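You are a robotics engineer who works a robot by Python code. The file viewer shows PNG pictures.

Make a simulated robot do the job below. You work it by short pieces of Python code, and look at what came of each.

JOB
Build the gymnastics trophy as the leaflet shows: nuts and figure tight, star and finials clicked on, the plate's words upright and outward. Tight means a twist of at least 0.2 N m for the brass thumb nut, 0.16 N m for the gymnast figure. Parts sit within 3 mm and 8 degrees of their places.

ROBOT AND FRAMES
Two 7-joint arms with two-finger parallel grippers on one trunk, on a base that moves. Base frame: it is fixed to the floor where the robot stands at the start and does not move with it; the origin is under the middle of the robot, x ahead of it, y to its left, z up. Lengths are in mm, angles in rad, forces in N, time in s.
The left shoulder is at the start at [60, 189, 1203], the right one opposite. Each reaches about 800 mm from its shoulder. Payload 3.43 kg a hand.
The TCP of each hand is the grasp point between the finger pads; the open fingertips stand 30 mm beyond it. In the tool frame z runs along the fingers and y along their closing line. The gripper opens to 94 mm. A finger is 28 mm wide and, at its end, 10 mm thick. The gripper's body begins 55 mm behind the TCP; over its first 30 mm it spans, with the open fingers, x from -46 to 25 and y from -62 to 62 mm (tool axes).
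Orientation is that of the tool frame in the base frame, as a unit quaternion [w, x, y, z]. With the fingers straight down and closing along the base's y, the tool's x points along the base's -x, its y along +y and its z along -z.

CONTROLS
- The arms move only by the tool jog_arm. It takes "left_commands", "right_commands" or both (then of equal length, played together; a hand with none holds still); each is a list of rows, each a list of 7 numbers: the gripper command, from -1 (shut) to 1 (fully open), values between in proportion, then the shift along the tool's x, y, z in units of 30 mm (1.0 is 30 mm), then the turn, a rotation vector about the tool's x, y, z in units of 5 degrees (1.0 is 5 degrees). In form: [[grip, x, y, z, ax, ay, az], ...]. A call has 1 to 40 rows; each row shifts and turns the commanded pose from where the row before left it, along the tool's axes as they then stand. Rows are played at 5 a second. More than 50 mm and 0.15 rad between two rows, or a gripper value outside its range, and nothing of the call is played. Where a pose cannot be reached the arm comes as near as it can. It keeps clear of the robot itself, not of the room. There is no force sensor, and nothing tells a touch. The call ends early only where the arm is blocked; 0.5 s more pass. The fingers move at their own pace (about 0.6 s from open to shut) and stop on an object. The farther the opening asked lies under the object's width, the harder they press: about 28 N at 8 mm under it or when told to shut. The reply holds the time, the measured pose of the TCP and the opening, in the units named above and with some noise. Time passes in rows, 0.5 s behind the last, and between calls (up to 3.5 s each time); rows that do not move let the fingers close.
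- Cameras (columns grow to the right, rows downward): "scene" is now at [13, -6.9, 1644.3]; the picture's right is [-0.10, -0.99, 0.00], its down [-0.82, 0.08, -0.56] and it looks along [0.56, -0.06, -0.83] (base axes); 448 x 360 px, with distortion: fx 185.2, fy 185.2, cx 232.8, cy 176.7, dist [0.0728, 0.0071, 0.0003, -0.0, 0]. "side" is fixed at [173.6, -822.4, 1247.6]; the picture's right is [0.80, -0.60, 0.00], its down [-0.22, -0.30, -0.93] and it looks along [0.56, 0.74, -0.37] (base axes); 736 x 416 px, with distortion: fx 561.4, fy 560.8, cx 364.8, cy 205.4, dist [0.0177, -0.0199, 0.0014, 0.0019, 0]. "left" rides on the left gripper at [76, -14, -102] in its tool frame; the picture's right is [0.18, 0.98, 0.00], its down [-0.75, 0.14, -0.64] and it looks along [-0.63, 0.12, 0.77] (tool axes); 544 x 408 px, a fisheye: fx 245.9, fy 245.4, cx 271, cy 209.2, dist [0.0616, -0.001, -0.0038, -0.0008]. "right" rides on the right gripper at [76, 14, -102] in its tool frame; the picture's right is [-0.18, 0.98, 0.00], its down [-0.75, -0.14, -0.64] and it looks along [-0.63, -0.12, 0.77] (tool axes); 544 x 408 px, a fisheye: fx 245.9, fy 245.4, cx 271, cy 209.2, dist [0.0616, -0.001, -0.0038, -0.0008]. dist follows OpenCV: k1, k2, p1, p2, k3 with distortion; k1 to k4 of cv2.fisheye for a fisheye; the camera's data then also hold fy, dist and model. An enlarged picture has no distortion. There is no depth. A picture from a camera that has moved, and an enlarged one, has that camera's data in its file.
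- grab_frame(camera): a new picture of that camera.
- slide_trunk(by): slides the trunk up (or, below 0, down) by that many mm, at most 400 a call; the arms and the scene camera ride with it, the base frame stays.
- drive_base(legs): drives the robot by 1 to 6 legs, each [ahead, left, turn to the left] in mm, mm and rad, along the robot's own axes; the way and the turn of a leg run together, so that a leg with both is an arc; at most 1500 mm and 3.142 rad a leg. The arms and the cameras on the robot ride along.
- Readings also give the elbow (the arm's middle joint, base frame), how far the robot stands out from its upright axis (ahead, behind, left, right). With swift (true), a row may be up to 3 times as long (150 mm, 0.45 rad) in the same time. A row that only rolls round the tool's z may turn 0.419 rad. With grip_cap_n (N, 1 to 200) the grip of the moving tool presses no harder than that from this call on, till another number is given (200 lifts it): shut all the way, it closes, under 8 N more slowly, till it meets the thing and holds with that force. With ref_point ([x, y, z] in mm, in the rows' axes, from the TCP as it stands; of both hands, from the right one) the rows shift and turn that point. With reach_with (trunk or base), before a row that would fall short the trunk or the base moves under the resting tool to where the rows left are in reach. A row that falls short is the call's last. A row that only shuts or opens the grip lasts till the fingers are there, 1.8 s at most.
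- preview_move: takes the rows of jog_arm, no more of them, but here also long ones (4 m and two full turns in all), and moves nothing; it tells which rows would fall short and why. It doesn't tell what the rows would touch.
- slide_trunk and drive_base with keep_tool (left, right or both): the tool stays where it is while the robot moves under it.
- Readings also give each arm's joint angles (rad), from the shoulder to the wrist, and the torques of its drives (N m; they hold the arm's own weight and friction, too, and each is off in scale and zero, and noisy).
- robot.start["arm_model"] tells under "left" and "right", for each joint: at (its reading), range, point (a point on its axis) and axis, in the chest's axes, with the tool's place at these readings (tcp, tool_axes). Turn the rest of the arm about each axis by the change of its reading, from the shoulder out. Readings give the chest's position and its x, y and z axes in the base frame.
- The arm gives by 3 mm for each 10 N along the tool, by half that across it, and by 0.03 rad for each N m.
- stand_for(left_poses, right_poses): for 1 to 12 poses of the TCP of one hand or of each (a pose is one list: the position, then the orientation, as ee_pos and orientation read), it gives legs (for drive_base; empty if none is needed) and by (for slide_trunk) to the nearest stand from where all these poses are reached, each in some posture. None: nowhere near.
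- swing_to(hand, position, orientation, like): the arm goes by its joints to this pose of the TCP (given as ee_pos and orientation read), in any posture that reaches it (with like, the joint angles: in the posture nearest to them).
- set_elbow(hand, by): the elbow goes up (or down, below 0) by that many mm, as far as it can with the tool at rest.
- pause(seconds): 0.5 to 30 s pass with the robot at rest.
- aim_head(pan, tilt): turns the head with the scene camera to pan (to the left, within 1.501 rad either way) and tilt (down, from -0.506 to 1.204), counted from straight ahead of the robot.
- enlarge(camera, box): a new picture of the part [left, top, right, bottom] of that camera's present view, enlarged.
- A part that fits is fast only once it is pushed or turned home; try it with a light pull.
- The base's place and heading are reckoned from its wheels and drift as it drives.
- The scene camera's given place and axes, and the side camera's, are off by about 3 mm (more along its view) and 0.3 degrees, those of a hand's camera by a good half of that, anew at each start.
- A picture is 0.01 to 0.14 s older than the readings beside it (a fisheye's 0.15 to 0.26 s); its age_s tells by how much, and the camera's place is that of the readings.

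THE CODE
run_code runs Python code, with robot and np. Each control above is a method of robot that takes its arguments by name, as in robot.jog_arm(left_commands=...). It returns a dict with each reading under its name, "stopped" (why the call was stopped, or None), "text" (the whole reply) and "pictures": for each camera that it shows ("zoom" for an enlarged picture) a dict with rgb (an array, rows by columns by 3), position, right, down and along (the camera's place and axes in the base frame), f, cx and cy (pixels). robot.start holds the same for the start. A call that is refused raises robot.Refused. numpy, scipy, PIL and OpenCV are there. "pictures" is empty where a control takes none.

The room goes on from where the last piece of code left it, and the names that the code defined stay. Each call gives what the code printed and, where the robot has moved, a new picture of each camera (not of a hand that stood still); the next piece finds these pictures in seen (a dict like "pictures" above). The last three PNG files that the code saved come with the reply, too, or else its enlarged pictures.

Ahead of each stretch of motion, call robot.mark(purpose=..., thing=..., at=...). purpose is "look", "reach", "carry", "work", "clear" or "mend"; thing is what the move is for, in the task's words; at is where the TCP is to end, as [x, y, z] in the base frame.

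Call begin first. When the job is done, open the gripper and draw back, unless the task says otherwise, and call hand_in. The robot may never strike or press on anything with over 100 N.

Request:
begin()

```text
The code runs in /workdir/runs/start0.
clock: 0.0
left_ee_pos: [428.4, 183.3, 1098.1]
left_orientation: [0.0, 0.0, 1.0, 0.0]
left_width: 94.2
left_joint angles: [-0.014, 0.267, 0.276, 1.833, 0.0, 0.768, 0.014]
left_joint torques: [-0.93, -10.27, -7.33, -2.77, 0.11, -0.06, -0.05]
left_elbow: [214.8, 189.0, 1472.1]
right_ee_pos: [327.3, -124.3, 1093.3]
right_orientation: [-0.002, 0.0, 1.0, 0.0]
right_width: 93.9
right_joint angles: [-0.236, 0.073, 0.225, 2.239, 0.0, 0.606, 0.236]
right_joint torques: [0.14, -7.47, -7.92, -2.99, -0.06, 0.07, 0.18]
right_elbow: [148.0, -168.5, 1503.9]
trunk travel left (down, up): [-775.0, 215.0]
robot x, y, heading: [-2.2, -3.6, -0.003]
stands out: [474.0, 230.0, 255.0, 268.0]
chest position: [0.0, -0.0, 1202.1]
chest axes: [[1.0, 0.0, -0.0012], [0.0, 1.0, -0.0001], [0.0012, 0.0001, 1.0]]
head pan, tilt: [-0.101, 0.97]
at 0 s; pictures: scene, right, left, side
```

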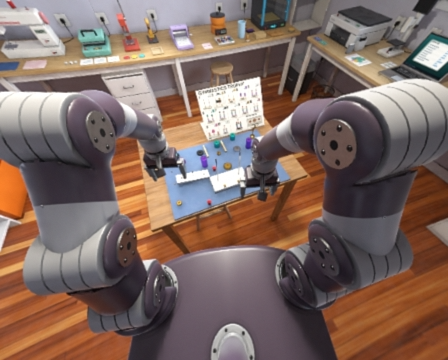

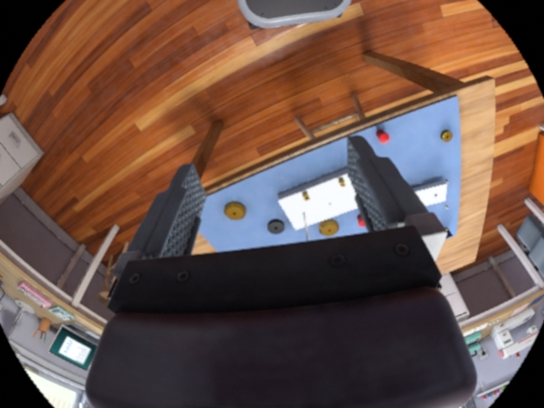

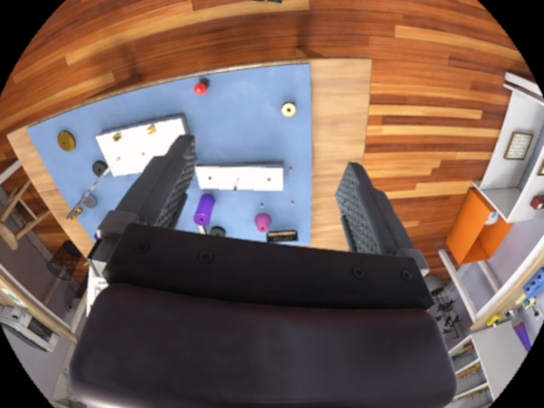

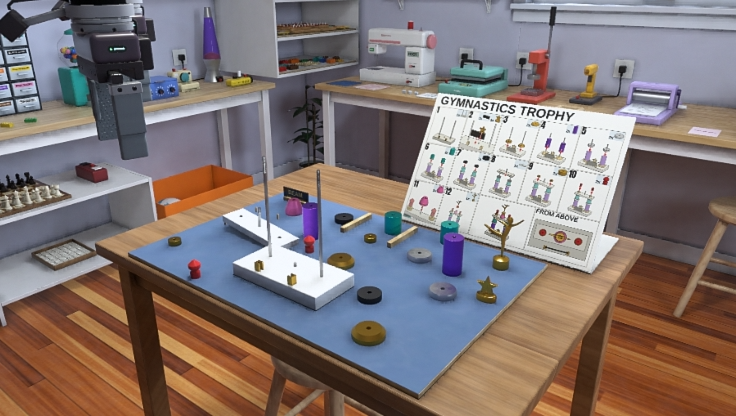

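```python
from PIL import Image
import json
print(robot.start.keys())
print(robot.start['arm_model'])
def save(p,name):
    Image.fromarray(p['rgb']).save(name)
r=robot.enlarge(camera='side',box=[395,85,645,285]); z=r['pictures']['zoom']; print({k:v for k,v in z.items() if k!='rgb'}, z['rgb'].shape); save(z,'a.png')
r=robot.enlarge(camera='scene',box=[190,70,280,145]); z=r['pictures']['zoom']; save(z,'b.png')
r=robot.enlarge(camera='scene',box=[155,125,290,230]); z=r['pictures']['zoom']; save(z,'c.png')
```

```text
dict_keys(['stopped', 'text', 'clock', 'left_ee_pos', 'left_orientation', 'left_width', 'left_joint angles', 'left_joint torques', 'left_elbow', 'right_ee_pos', 'right_orientation', 'right_width', 'right_joint angles', 'right_joint torques', 'right_elbow', 'trunk travel left (down, up)', 'robot x, y, heading', 'stands out', 'chest position', 'chest axes', 'head pan, tilt', 'pictures', 'arm_model'])
{'left': {'at': [-0.01431, 0.26773, 0.27489, 1.83172, -0.00017, 0.76725, 0.01449], 'range': [[-2.25147, 2.25147], [-0.31416, 2.70526], [-0.45379, 1.65806], [0.03491, 2.56563], [-2.86234, 2.86234], [-2.00713, 0.95993], [-3.00197, 3.00197]], 'point': [[58.7, 188.7, -99.5], [58.6, 188.7, 0.5], [100.4, 188.0, 153.7], [211.9, 186.4, 271.8], [297.0, 185.2, 233.7], [424.8, 183.4, 101.5], [424.9, 183.4, 31.5]], 'axis': [[-0.0012, -0.0001, 1.0], [0.0143, 0.9999, 0.0002], [0.0143, 0.9999, 0.0002], [0.0143, 0.9999, 0.0002], [-0.6949, 0.0099, 0.719], [0.0144, 0.9999, 0.0002], [-0.0012, -0.0002, 1.0]], 'slides': [False, False, False, False, False, False, False], 'tcp': [425.1, 183.4, -103.5], 'tool_axes': [[-1.0, 0.0, -0.0012], [0.0, 1.0, 0.0002], [0.0012, 0.0002, -1.0]]}, 'right': {'at': [-0.23614, 0.07295, 0.22462, 2.23908, -0.00017, 0.60493, 0.23614], 'range': [[-2.25147, 2.25147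], [-0.31416, 2.70526], [-0.45379, 1.65806], [0.03491, 2.56563], [-2.86234, 2.86234], [-2.00713, 0.95993], [-3.00197, 3.00197]], 'point': [[58.7, -189.0, -99.6], [58.6, -189.0, 0.4], [69.6, -186.3, 158.8], [147.0, -167.7, 300.5], [222.6, -149.5, 249.1], [324.5, -125.0, 98.0], [324.6, -125.0, 28.0]], 'axis': [[0.0012, 0.0001, -1.0], [-0.2339, 0.9723, -0.0001], [-0.2339, 0.9723, -0.0001], [-0.2339, 0.9723, -0.0001], [0.5539, 0.1332, -0.8219], [-0.2341, 0.9722, -0.0003], [0.0012, 0.0, -1.0]], 'slides': [False, False, False, False, False, False, False], 'tcp': [324.8, -125.0, -107.0], 'tool_axes': [[-1.0, -0.0001, -0.0012], [-0.0001, 1.0, 0.0], [0.0012, 0.0, -1.0]]}}
{'position': array([ 173.6, -822.4, 1247.6]), 'right': array([ 0.8011, -0.5986,  0.    ]), 'down': array([-0.2225, -0.2977, -0.9284]), 'along': array([ 0.5557,  0.7437, -0.3716]), 'f': 1166.7, 'cx': 47.1, 'cy': 250.5, 'age_s': 0.038} (416, 736, 3)
at 0 s; pictures: a.png, b.png, c.png
```

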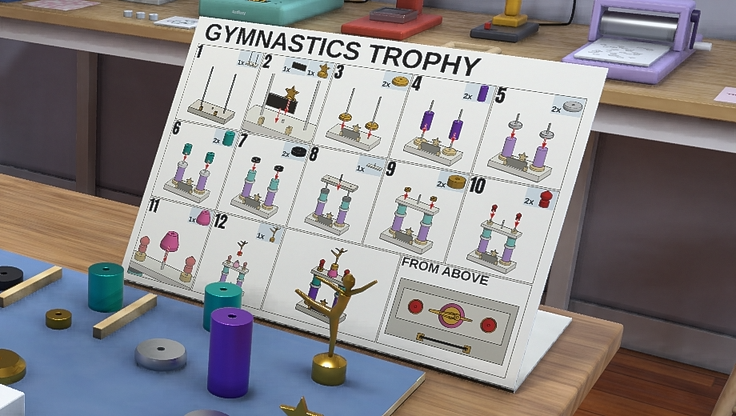

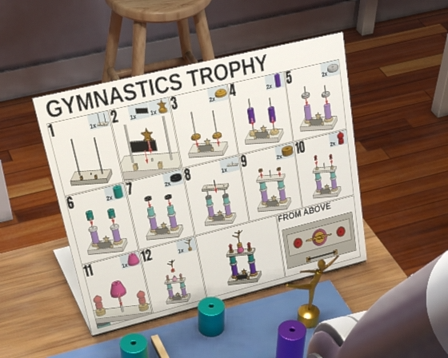

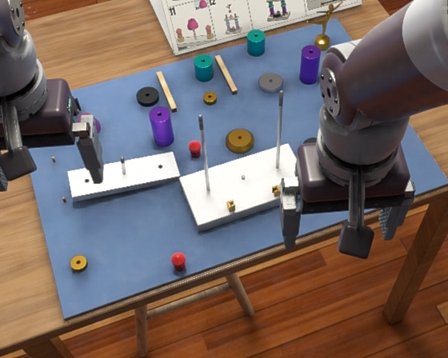

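```python
def zoom(cam,box,name=None):
    r=robot.enlarge(camera=cam,box=box); z=r['pictures']['zoom']
    if name: save(z,name)
    return z
zoom('side',[425,105,548,175],'a.png')
zoom('side',[512,112,635,182],'b.png')
zoom('side',[402,150,525,235],'c.png')
```

```text
at 0 s; pictures: a.png, b.png, c.png
```

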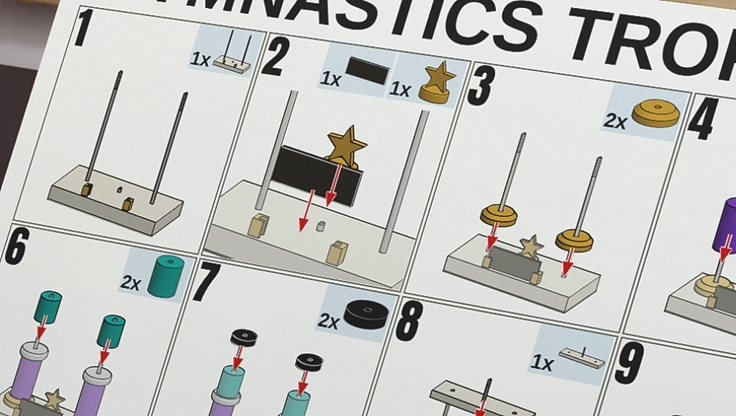

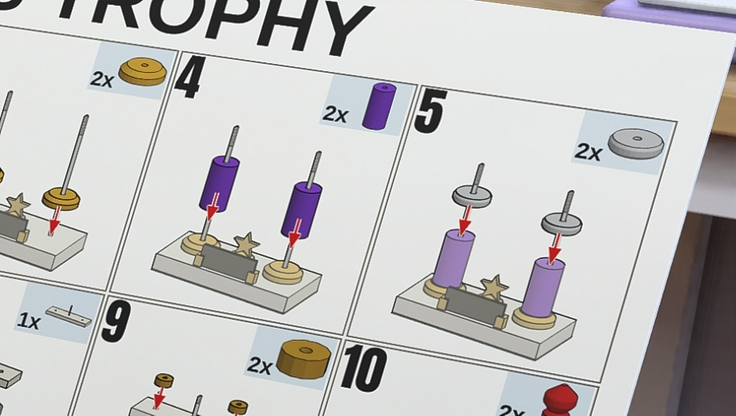

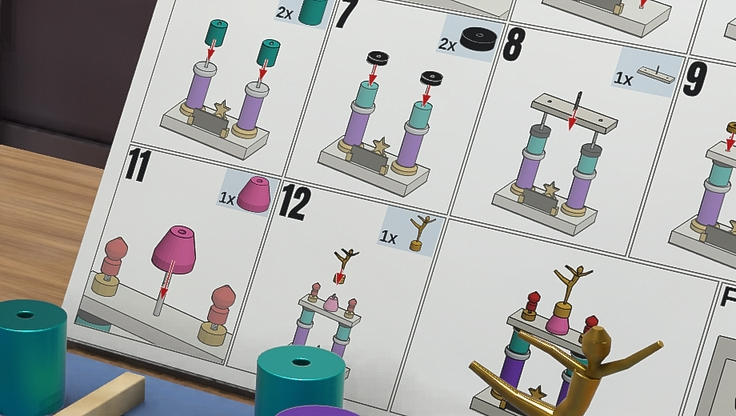

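```python
zoom('side',[480,192,603,262],'a.png')
zoom('side',[150,150,400,320],'b.png')
zoom('side',[310,185,560,350],'c.png')
```

```text
at 0 s; pictures: a.png, b.png, c.png
```

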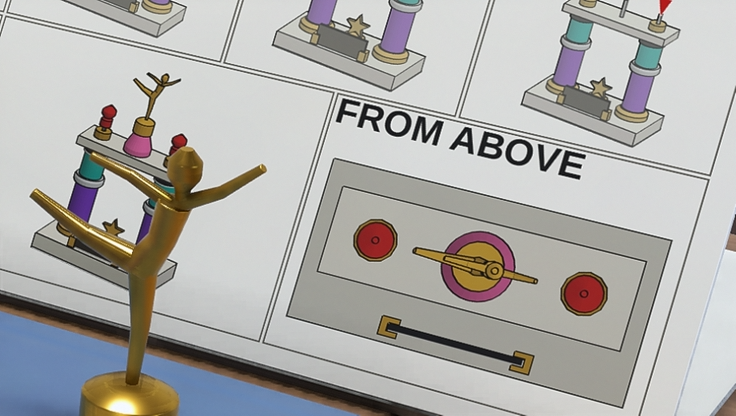

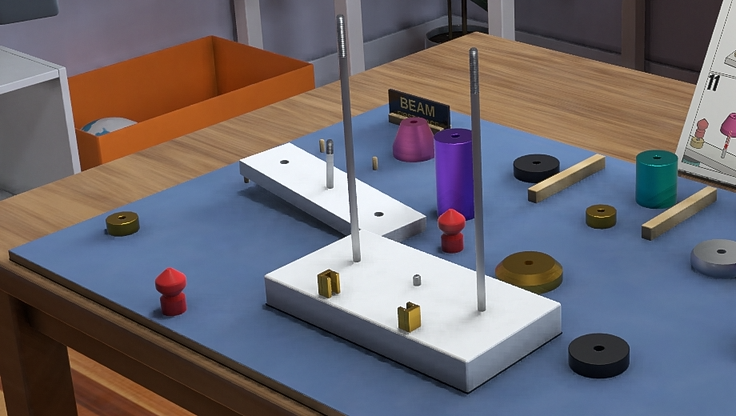

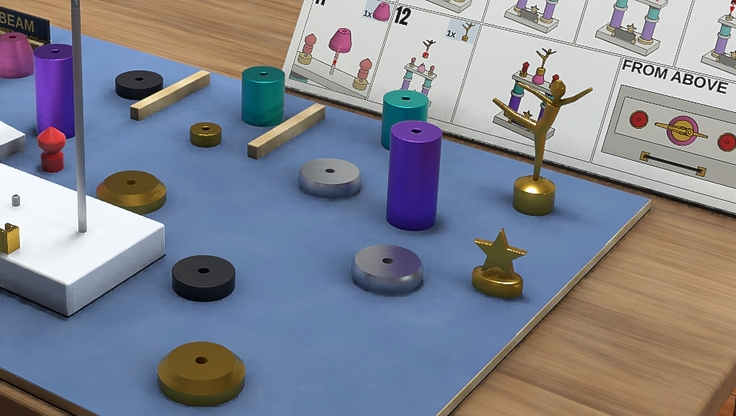

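```python
zoom('side',[490,150,613,220],'a.png')
zoom('side',[210,180,333,250],'b.png')
zoom('side',[230,235,353,305],'c.png')
```

```text
at 0 s; pictures: a.png, b.png, c.png
```

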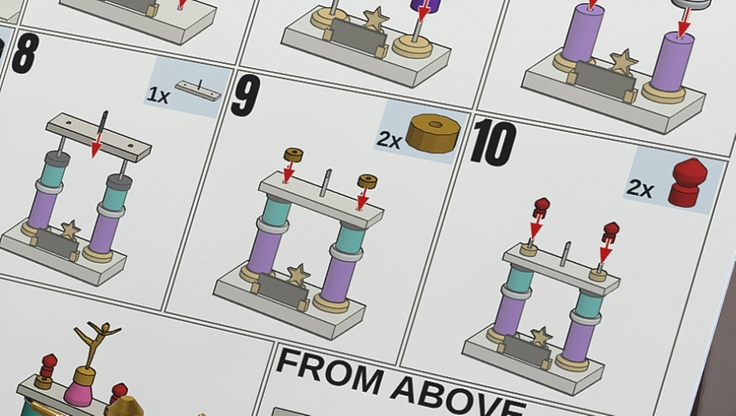

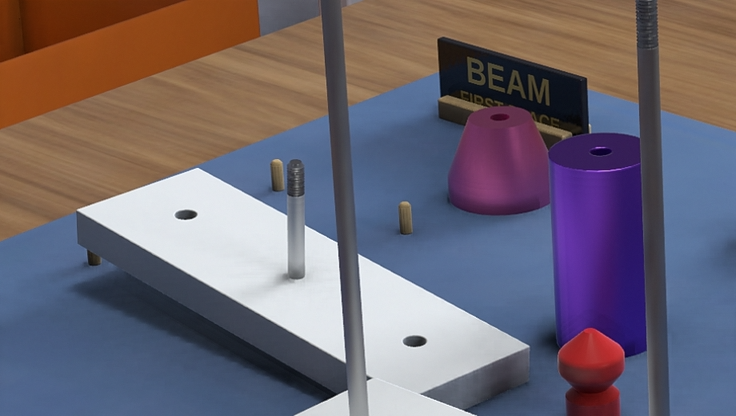

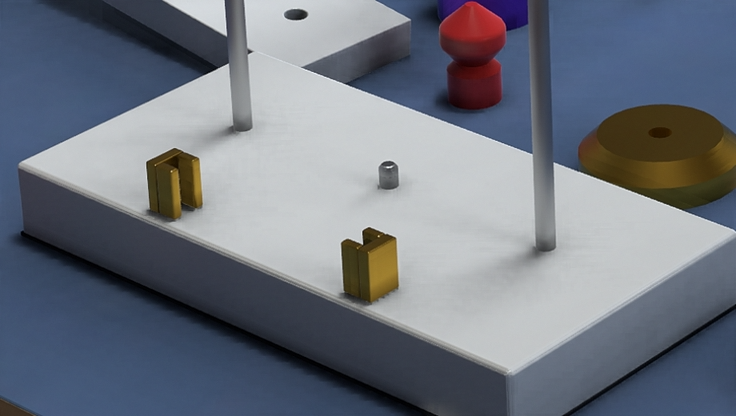

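```python
import cv2, pickle
from scipy.spatial.transform import Rotation as Rot
for k,v in robot.start['pictures'].items(): print(k,{a:b for a,b in v.items() if a!='rgb'})
Z={}
def Zm(key,cam,box,name=None):
    z=zoom(cam,box); Z[key]=z
    if name: save(z,name)
    print(key,z['rgb'].shape,z['f'],z['cx'],z['cy'])
    return z
Zm('L1','left',[170,130,320,250],'a.png')
Zm('L2','left',[40,60,230,220],'b.png')
Zm('R1','right',[205,140,385,260],'c.png')
```

```text
scene {'position': array([  13. ,   -6.9, 1644.3]), 'right': array([-1.005e-01, -9.949e-01,  3.000e-04]), 'down': array([-0.8219,  0.0829, -0.5636]), 'along': array([ 0.5607, -0.0569, -0.8261]), 'f': 185.2, 'cx': 232.8, 'cy': 176.7, 'fy': 185.2, 'dist': array([ 0.0728,  0.0071,  0.0003, -0.    ,  0.    ]), 'model': 'radial', 'age_s': 0.028}
right {'position': array([ 250.6, -110.4, 1197.5]), 'right': array([ 1.844e-01,  9.828e-01, -7.000e-04]), 'down': array([ 0.7532, -0.1408,  0.6426]), 'along': array([ 0.6315, -0.1191, -0.7663]), 'f': 245.9, 'cx': 271.0, 'cy': 209.2, 'fy': 245.4, 'dist': array([ 0.0616, -0.001 , -0.0038, -0.0008]), 'model': 'fisheye', 'age_s': 0.211}
left {'position': array([ 351.5,  171.6, 1200.1]), 'right': array([-1.831e-01,  9.831e-01,  6.000e-04]), 'down': array([0.7549, 0.1402, 0.6407]), 'along': array([ 0.6297,  0.1177, -0.7678]), 'f': 245.9, 'cx': 271.0, 'cy': 209.2, 'fy': 245.4, 'dist': array([ 0.0616, -0.001 , -0.0038, -0.0008]), 'model': 'fisheye', 'age_s': 0.221}
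side {'position': array([ 173.6, -822.4, 1247.6]), 'right': array([ 0.8011, -0.5986,  0.    ]), 'down': array([-0.2225, -0.2977, -0.9284]), 'along': array([ 0.5557,  0.7437, -0.3716]), 'f': 561.4, 'cx': 364.8, 'cy': 205.4, 'fy': 560.8, 'dist': array([ 0.0177, -0.0199,  0.0014,  0.0019,  0.    ]), 'model': 'radial', 'age_s': 0.038}
L1 (544, 544, 3) 835.3 370.5 344.2
L2 (544, 544, 3) 414.8 613.6 458.2
R1 (544, 544, 3) 693.6 194.0 300.9
at 0 s; pictures: a.png, b.png, c.png
```

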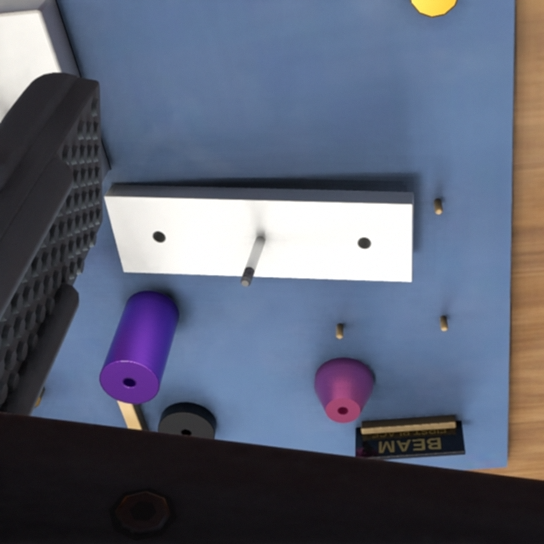

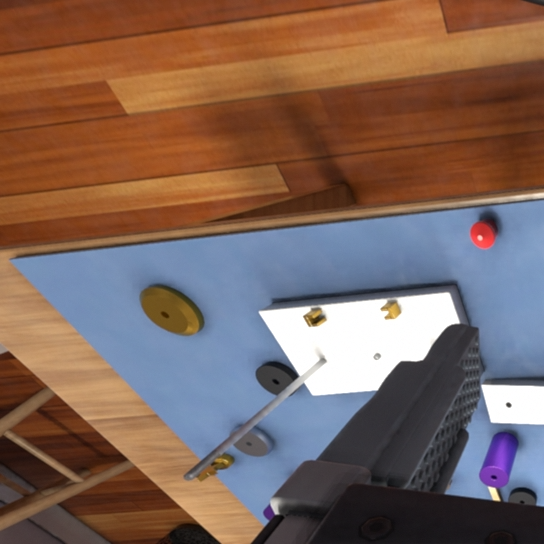

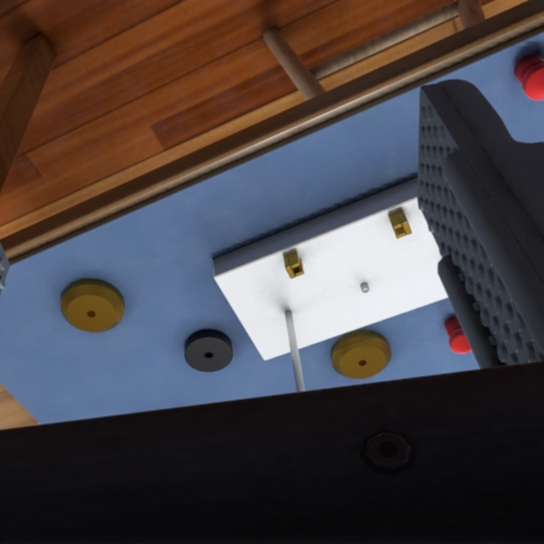

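```python
lib = r'''
import numpy as np, cv2
from PIL import Image, ImageDraw
from scipy.spatial.transform import Rotation as Rot
from scipy.optimize import least_squares
def camR(p):
    R=np.array([p['right'],p['down'],p['along']],float)
    u,s,vt=np.linalg.svd(R); return u@vt
def proj(p,X):
    X=np.atleast_2d(np.array(X,float)); c=(X-np.array(p['position']))@camR(p).T
    fx=p['f']; fy=p.get('fy',fx); m=p.get('model',None)
    if m=='fisheye':
        r=np.hypot(c[:,0],c[:,1]); th=np.arctan2(r,c[:,2]); k=p['dist']
        td=th*(1+k[0]*th**2+k[1]*th**4+k[2]*th**6+k[3]*th**8)
        x=c[:,0]/np.maximum(r,1e-9)*td; y=c[:,1]/np.maximum(r,1e-9)*td
    else:
        x=c[:,0]/c[:,2]; y=c[:,1]/c[:,2]
        if m=='radial':
            k1,k2,p1,p2,k3=p['dist']; r2=x*x+y*y; d=1+k1*r2+k2*r2**2+k3*r2**3
            x,y=x*d+2*p1*x*y+p2*(r2+2*x*x), y*d+p1*(r2+2*y*y)+2*p2*x*y
    return np.stack([fx*x+p['cx'],fy*y+p['cy']],1)
def ray(p,uv):
    uv=np.array(uv,float); fx=p['f']; fy=p.get('fy',fx); m=p.get('model',None)
    K=np.array([[fx,0,p['cx']],[0,fy,p['cy']],[0,0,1]])
    if m=='fisheye':
        x=(uv[0]-p['cx'])/fx; y=(uv[1]-p['cy'])/fy; td=np.hypot(x,y); k=p['dist']; th=td
        for i in range(20):
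            th-= (th*(1+k[0]*th**2+k[1]*th**4+k[2]*th**6+k[3]*th**8)-td)/(1+3*k[0]*th**2+5*k[1]*th**4+7*k[2]*th**6+9*k[3]*th**8)
        d=np.array([x/max(td,1e-9)*np.sin(th),y/max(td,1e-9)*np.sin(th),np.cos(th)])
    elif m=='radial':
        q=cv2.undistortPoints(uv.reshape(1,1,2),K,np.array(p['dist'],float)).ravel(); d=np.array([q[0],q[1],1])
    else:
        d=np.array([(uv[0]-p['cx'])/fx,(uv[1]-p['cy'])/fy,1])
    d=camR(p).T@d
    return np.array(p['position'],float), d/np.linalg.norm(d)
def tri(obs):
    A=np.zeros((3,3)); b=np.zeros(3); rs=[ray(p,uv) for p,uv in obs]
    for o,d in rs:
        M=np.eye(3)-np.outer(d,d); A+=M; b+=M@o
    X=np.linalg.solve(A,b)
    return X,[round(float(np.linalg.norm(np.cross(X-o,d))),2) for o,d in rs]
def onz(p,uv,z):
    o,d=ray(p,uv); return o+d*(z-o[2])/d[2]
def q2R(q): return Rot.from_quat([q[1],q[2],q[3],q[0]]).as_matrix()
def R2q(R):
    q=Rot.from_matrix(R).as_quat(); return [float(q[3]),float(q[0]),float(q[1]),float(q[2])]
'''
open('lib.py','w').write(lib); exec(lib)
np.set_printoptions(precision=2,suppress=True,linewidth=160)
S0=robot.start['pictures']
print(tri([(S0['side'],(318,170)),(S0['scene'],(239,152))]))
print(tri([(S0['side'],(296,264)),(S0['scene'],(228,178))]))
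Zm('s1','side',[235,148,358,218],'a.png')
Zm('c1','scene',[195,143,270,203],'b.png')
Zm('c2','scene',[160,143,235,203],'c.png')
```

```text
(array([618.65, -99.08, 967.01]), [3.25, 3.25])
(array([601.29, -39.53, 778.23]), [5.48, 5.48])
s1 (416, 736, 3) 3330.2 773.3 341.3
c1 (358, 448, 3) 1107.8 225.5 201.2
c2 (358, 448, 3) 1107.8 432.6 201.2
at 0 s; pictures: a.png, b.png, c.png
```

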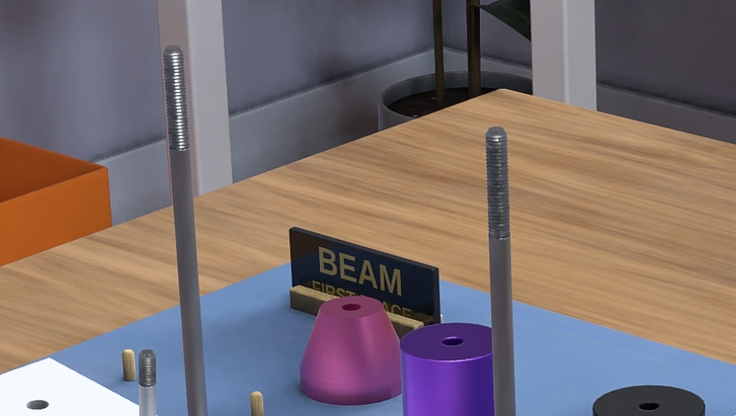

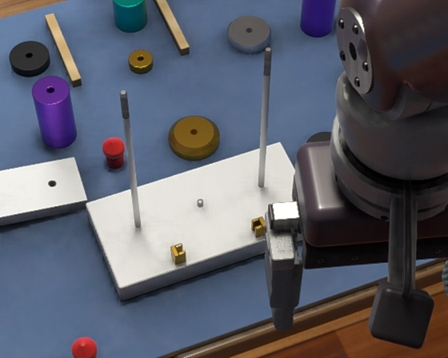

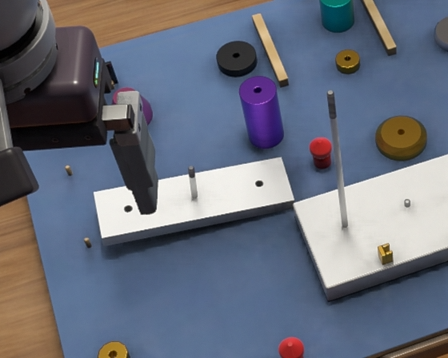

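```python
lib2 = r'''
def mosaic(cam,box,scale=6):
    base={'side':(736,416,561.4,364.8,205.4),'scene':(448,360,185.2,232.8,176.7),'left':(544,544,245.9,271,209.2),'right':(544,544,245.9,271,209.2)}[cam]
    w,h=base[0]/scale,base[1]/scale
    nx=max(1,int(np.ceil((box[2]-box[0])/(w*0.85)))); ny=max(1,int(np.ceil((box[3]-box[1])/(h*0.85))))
    xs=np.linspace(box[0],box[2]-w,nx) if nx>1 else [ (box[0]+box[2]-w)/2]
    ys=np.linspace(box[1],box[3]-h,ny) if ny>1 else [ (box[1]+box[3]-h)/2]
    zs=[]
    for y in ys:
        for x in xs:
            zs.append(robot.enlarge(camera=cam,box=[float(x),float(y),float(x+w),float(y+h)])['pictures']['zoom'])
    F=base[2]*scale
    x0=min(-z['cx']/z['f'] for z in zs); x1=max((z['rgb'].shape[1]-z['cx'])/z['f'] for z in zs)
    y0=min(-z['cy']/z['f'] for z in zs); y1=max((z['rgb'].shape[0]-z['cy'])/z['f'] for z in zs)
    W=int((x1-x0)*F); H=int((y1-y0)*F); cx=-x0*F; cy=-y0*F
    acc=np.zeros((H,W,3),np.float32); wt=np.zeros((H,W),np.float32)
    for z in zs:
        s=F/z['f']; M=np.array([[s,0,cx-s*z['cx']],[0,s,cy-s*z['cy']]])
        hh,ww=z['rgb'].shape[:2]
        wgt=np.minimum.outer(np.minimum(np.arange(hh),np.arange(hh)[::-1]),np.minimum(np.arange(ww),np.arange(ww)[::-1])).astype(np.float32)
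        a=cv2.warpAffine(z['rgb'].astype(np.float32),M,(W,H),flags=cv2.INTER_CUBIC,borderMode=cv2.BORDER_REPLICATE); b=cv2.warpAffine(wgt,M,(W,H))
        acc+=a*b[...,None]; wt+=b
    out={k:zs[0][k] for k in ('position','right','down','along')}
    out.update(f=F,cx=cx,cy=cy,rgb=np.clip(acc/np.maximum(wt,1e-6)[...,None],0,255).astype(np.uint8))
    return out
def crop(p,uv,half,scale=1,marks=None,grid=0):
    hx,hy=(half,half) if np.isscalar(half) else half
    x0=int(round(uv[0]-hx)); y0=int(round(uv[1]-hy))
    im=Image.fromarray(p['rgb']).crop((x0,y0,x0+2*hx,y0+2*hy)).resize((int(2*hx*scale),int(2*hy*scale)),Image.BICUBIC)
    d=ImageDraw.Draw(im)
    T=lambda u,v:((u-x0+0.5)*scale-0.5,(v-y0+0.5)*scale-0.5)
    if grid:
        for x in range((x0//grid+1)*grid,x0+2*hx,grid):
            a=T(x,0)[0]; d.line([(a,0),(a,6)],fill=(255,255,0)); d.text((a+2,5),str(x),fill=(255,255,0))
        for y in range((y0//grid+1)*grid,y0+2*hy,grid):
            a=T(0,y)[1]; d.line([(0,a),(6,a)],fill=(255,255,0)); d.text((8,a-5),str(y),fill=(255,255,0))
    if marks is not None:
        for m in marks:
            a,b=T(*m); d.ellipse([a-1,b-1,a+1,b+1],fill=(0,255,0))
    return im
def sheet(ims,cols,name):
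    w=max(i.size[0] for i in ims); h=max(i.size[1] for i in ims); rows=(len(ims)+cols-1)//cols
    S=Image.new('RGB',(w*cols,h*rows))
    for k,i in enumerate(ims): S.paste(i,((k%cols)*w,(k//cols)*h))
    S.save(name)
'''
open('lib2.py','w').write(lib2); exec(lib2)
MS=mosaic('side',[140,140,550,365]); MC=mosaic('scene',[160,120,300,225])
ML=mosaic('left',[40,60,325,255],scale=5); MR=mosaic('right',[200,110,470,255],scale=5)
for m in (MS,MC,ML,MR): print(m['rgb'].shape,m['f'],m['cx'],m['cy'])
save(MS,'ms.png'); save(MC,'mc.png'); save(MR,'mr.png')
```

```text
(1349, 2458, 3) 3368.3999999999996 1349.424167063303 393.2268718801996
(626, 836, 3) 1111.1999999999998 434.8304748149485 338.12613973563526
(1680, 2137, 3) 1229.5 1819.0038121642694 1277.2227516894818
(1040, 1676, 3) 1229.5 381.8974492905023 706.4345730878538
at 0 s; pictures: mc.png, mr.png
```

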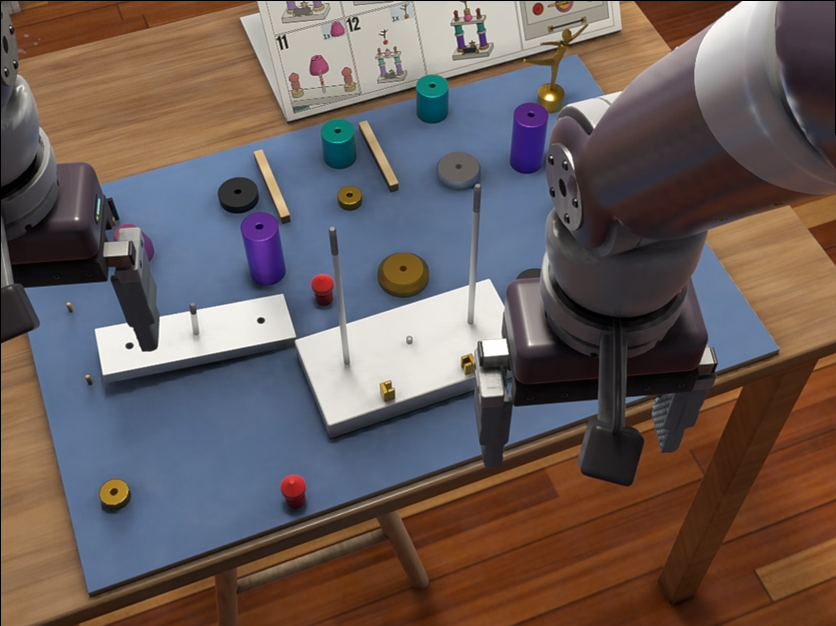

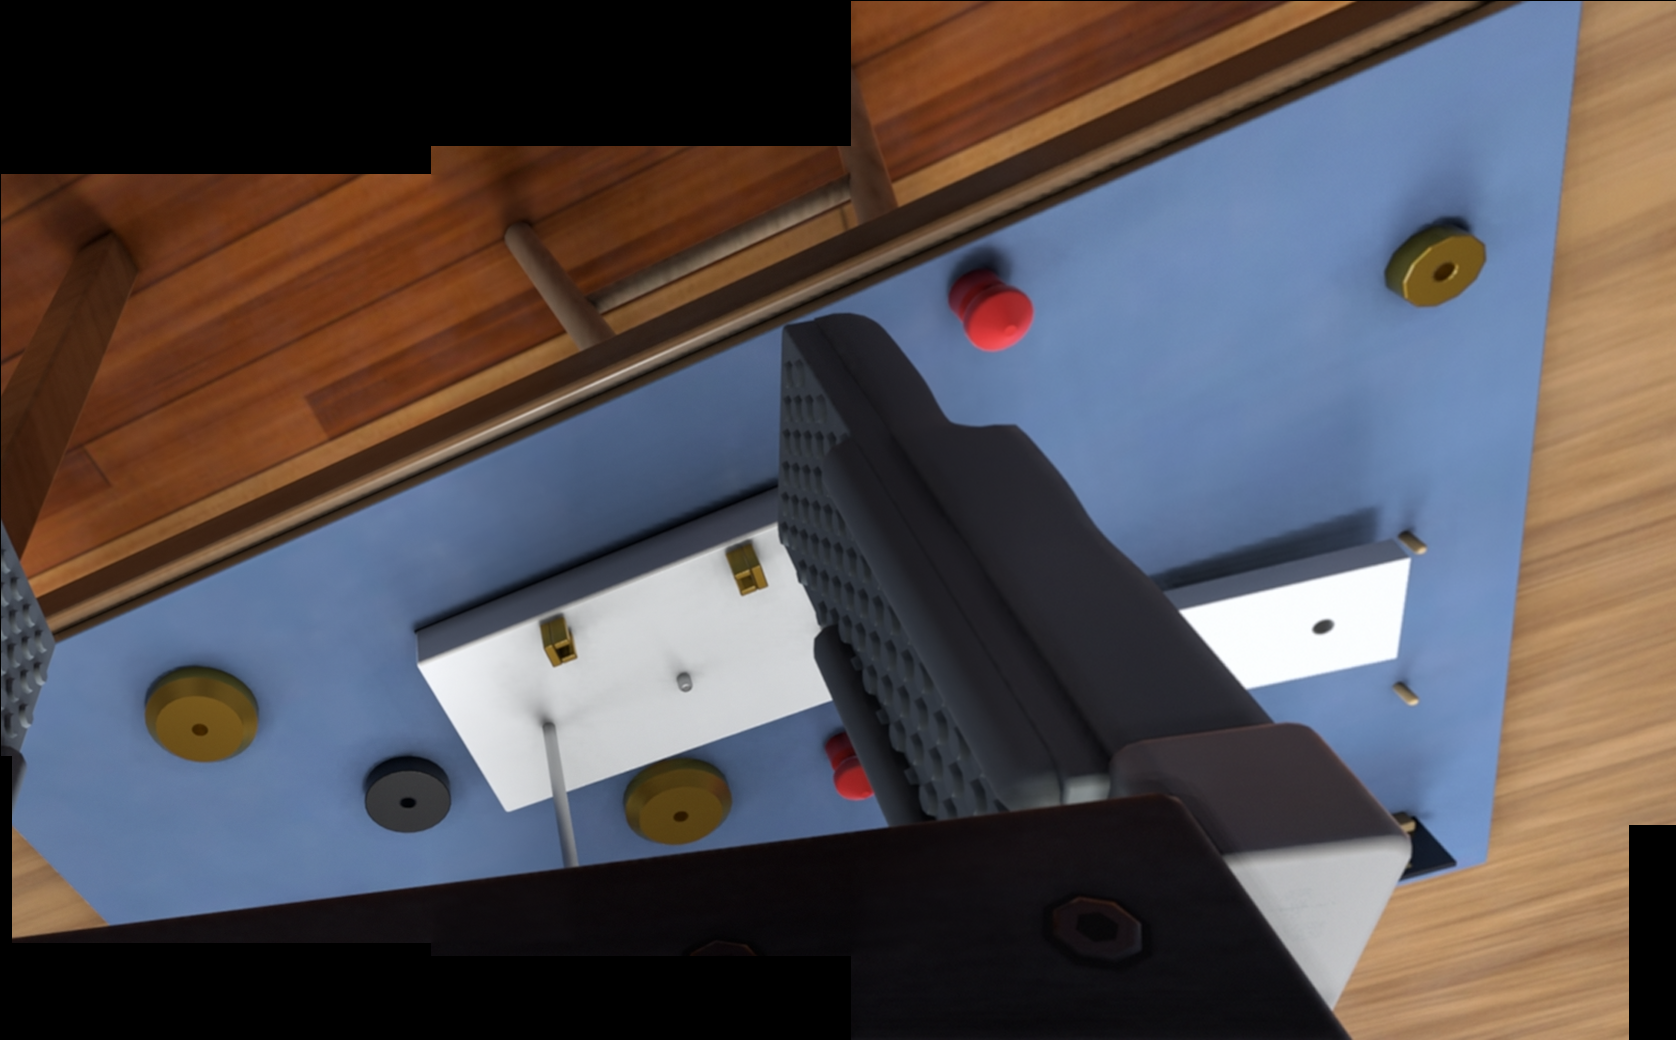

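```python
Image.fromarray(MS['rgb'][0:1000,0:1350]).save('a.png')
Image.fromarray(MS['rgb'][300:1349,1100:2458]).save('b.png')
Image.fromarray(ML['rgb'][600:1600,300:2137]).save('c.png')
```

```text
at 0 s; pictures: a.png, b.png, c.png
```

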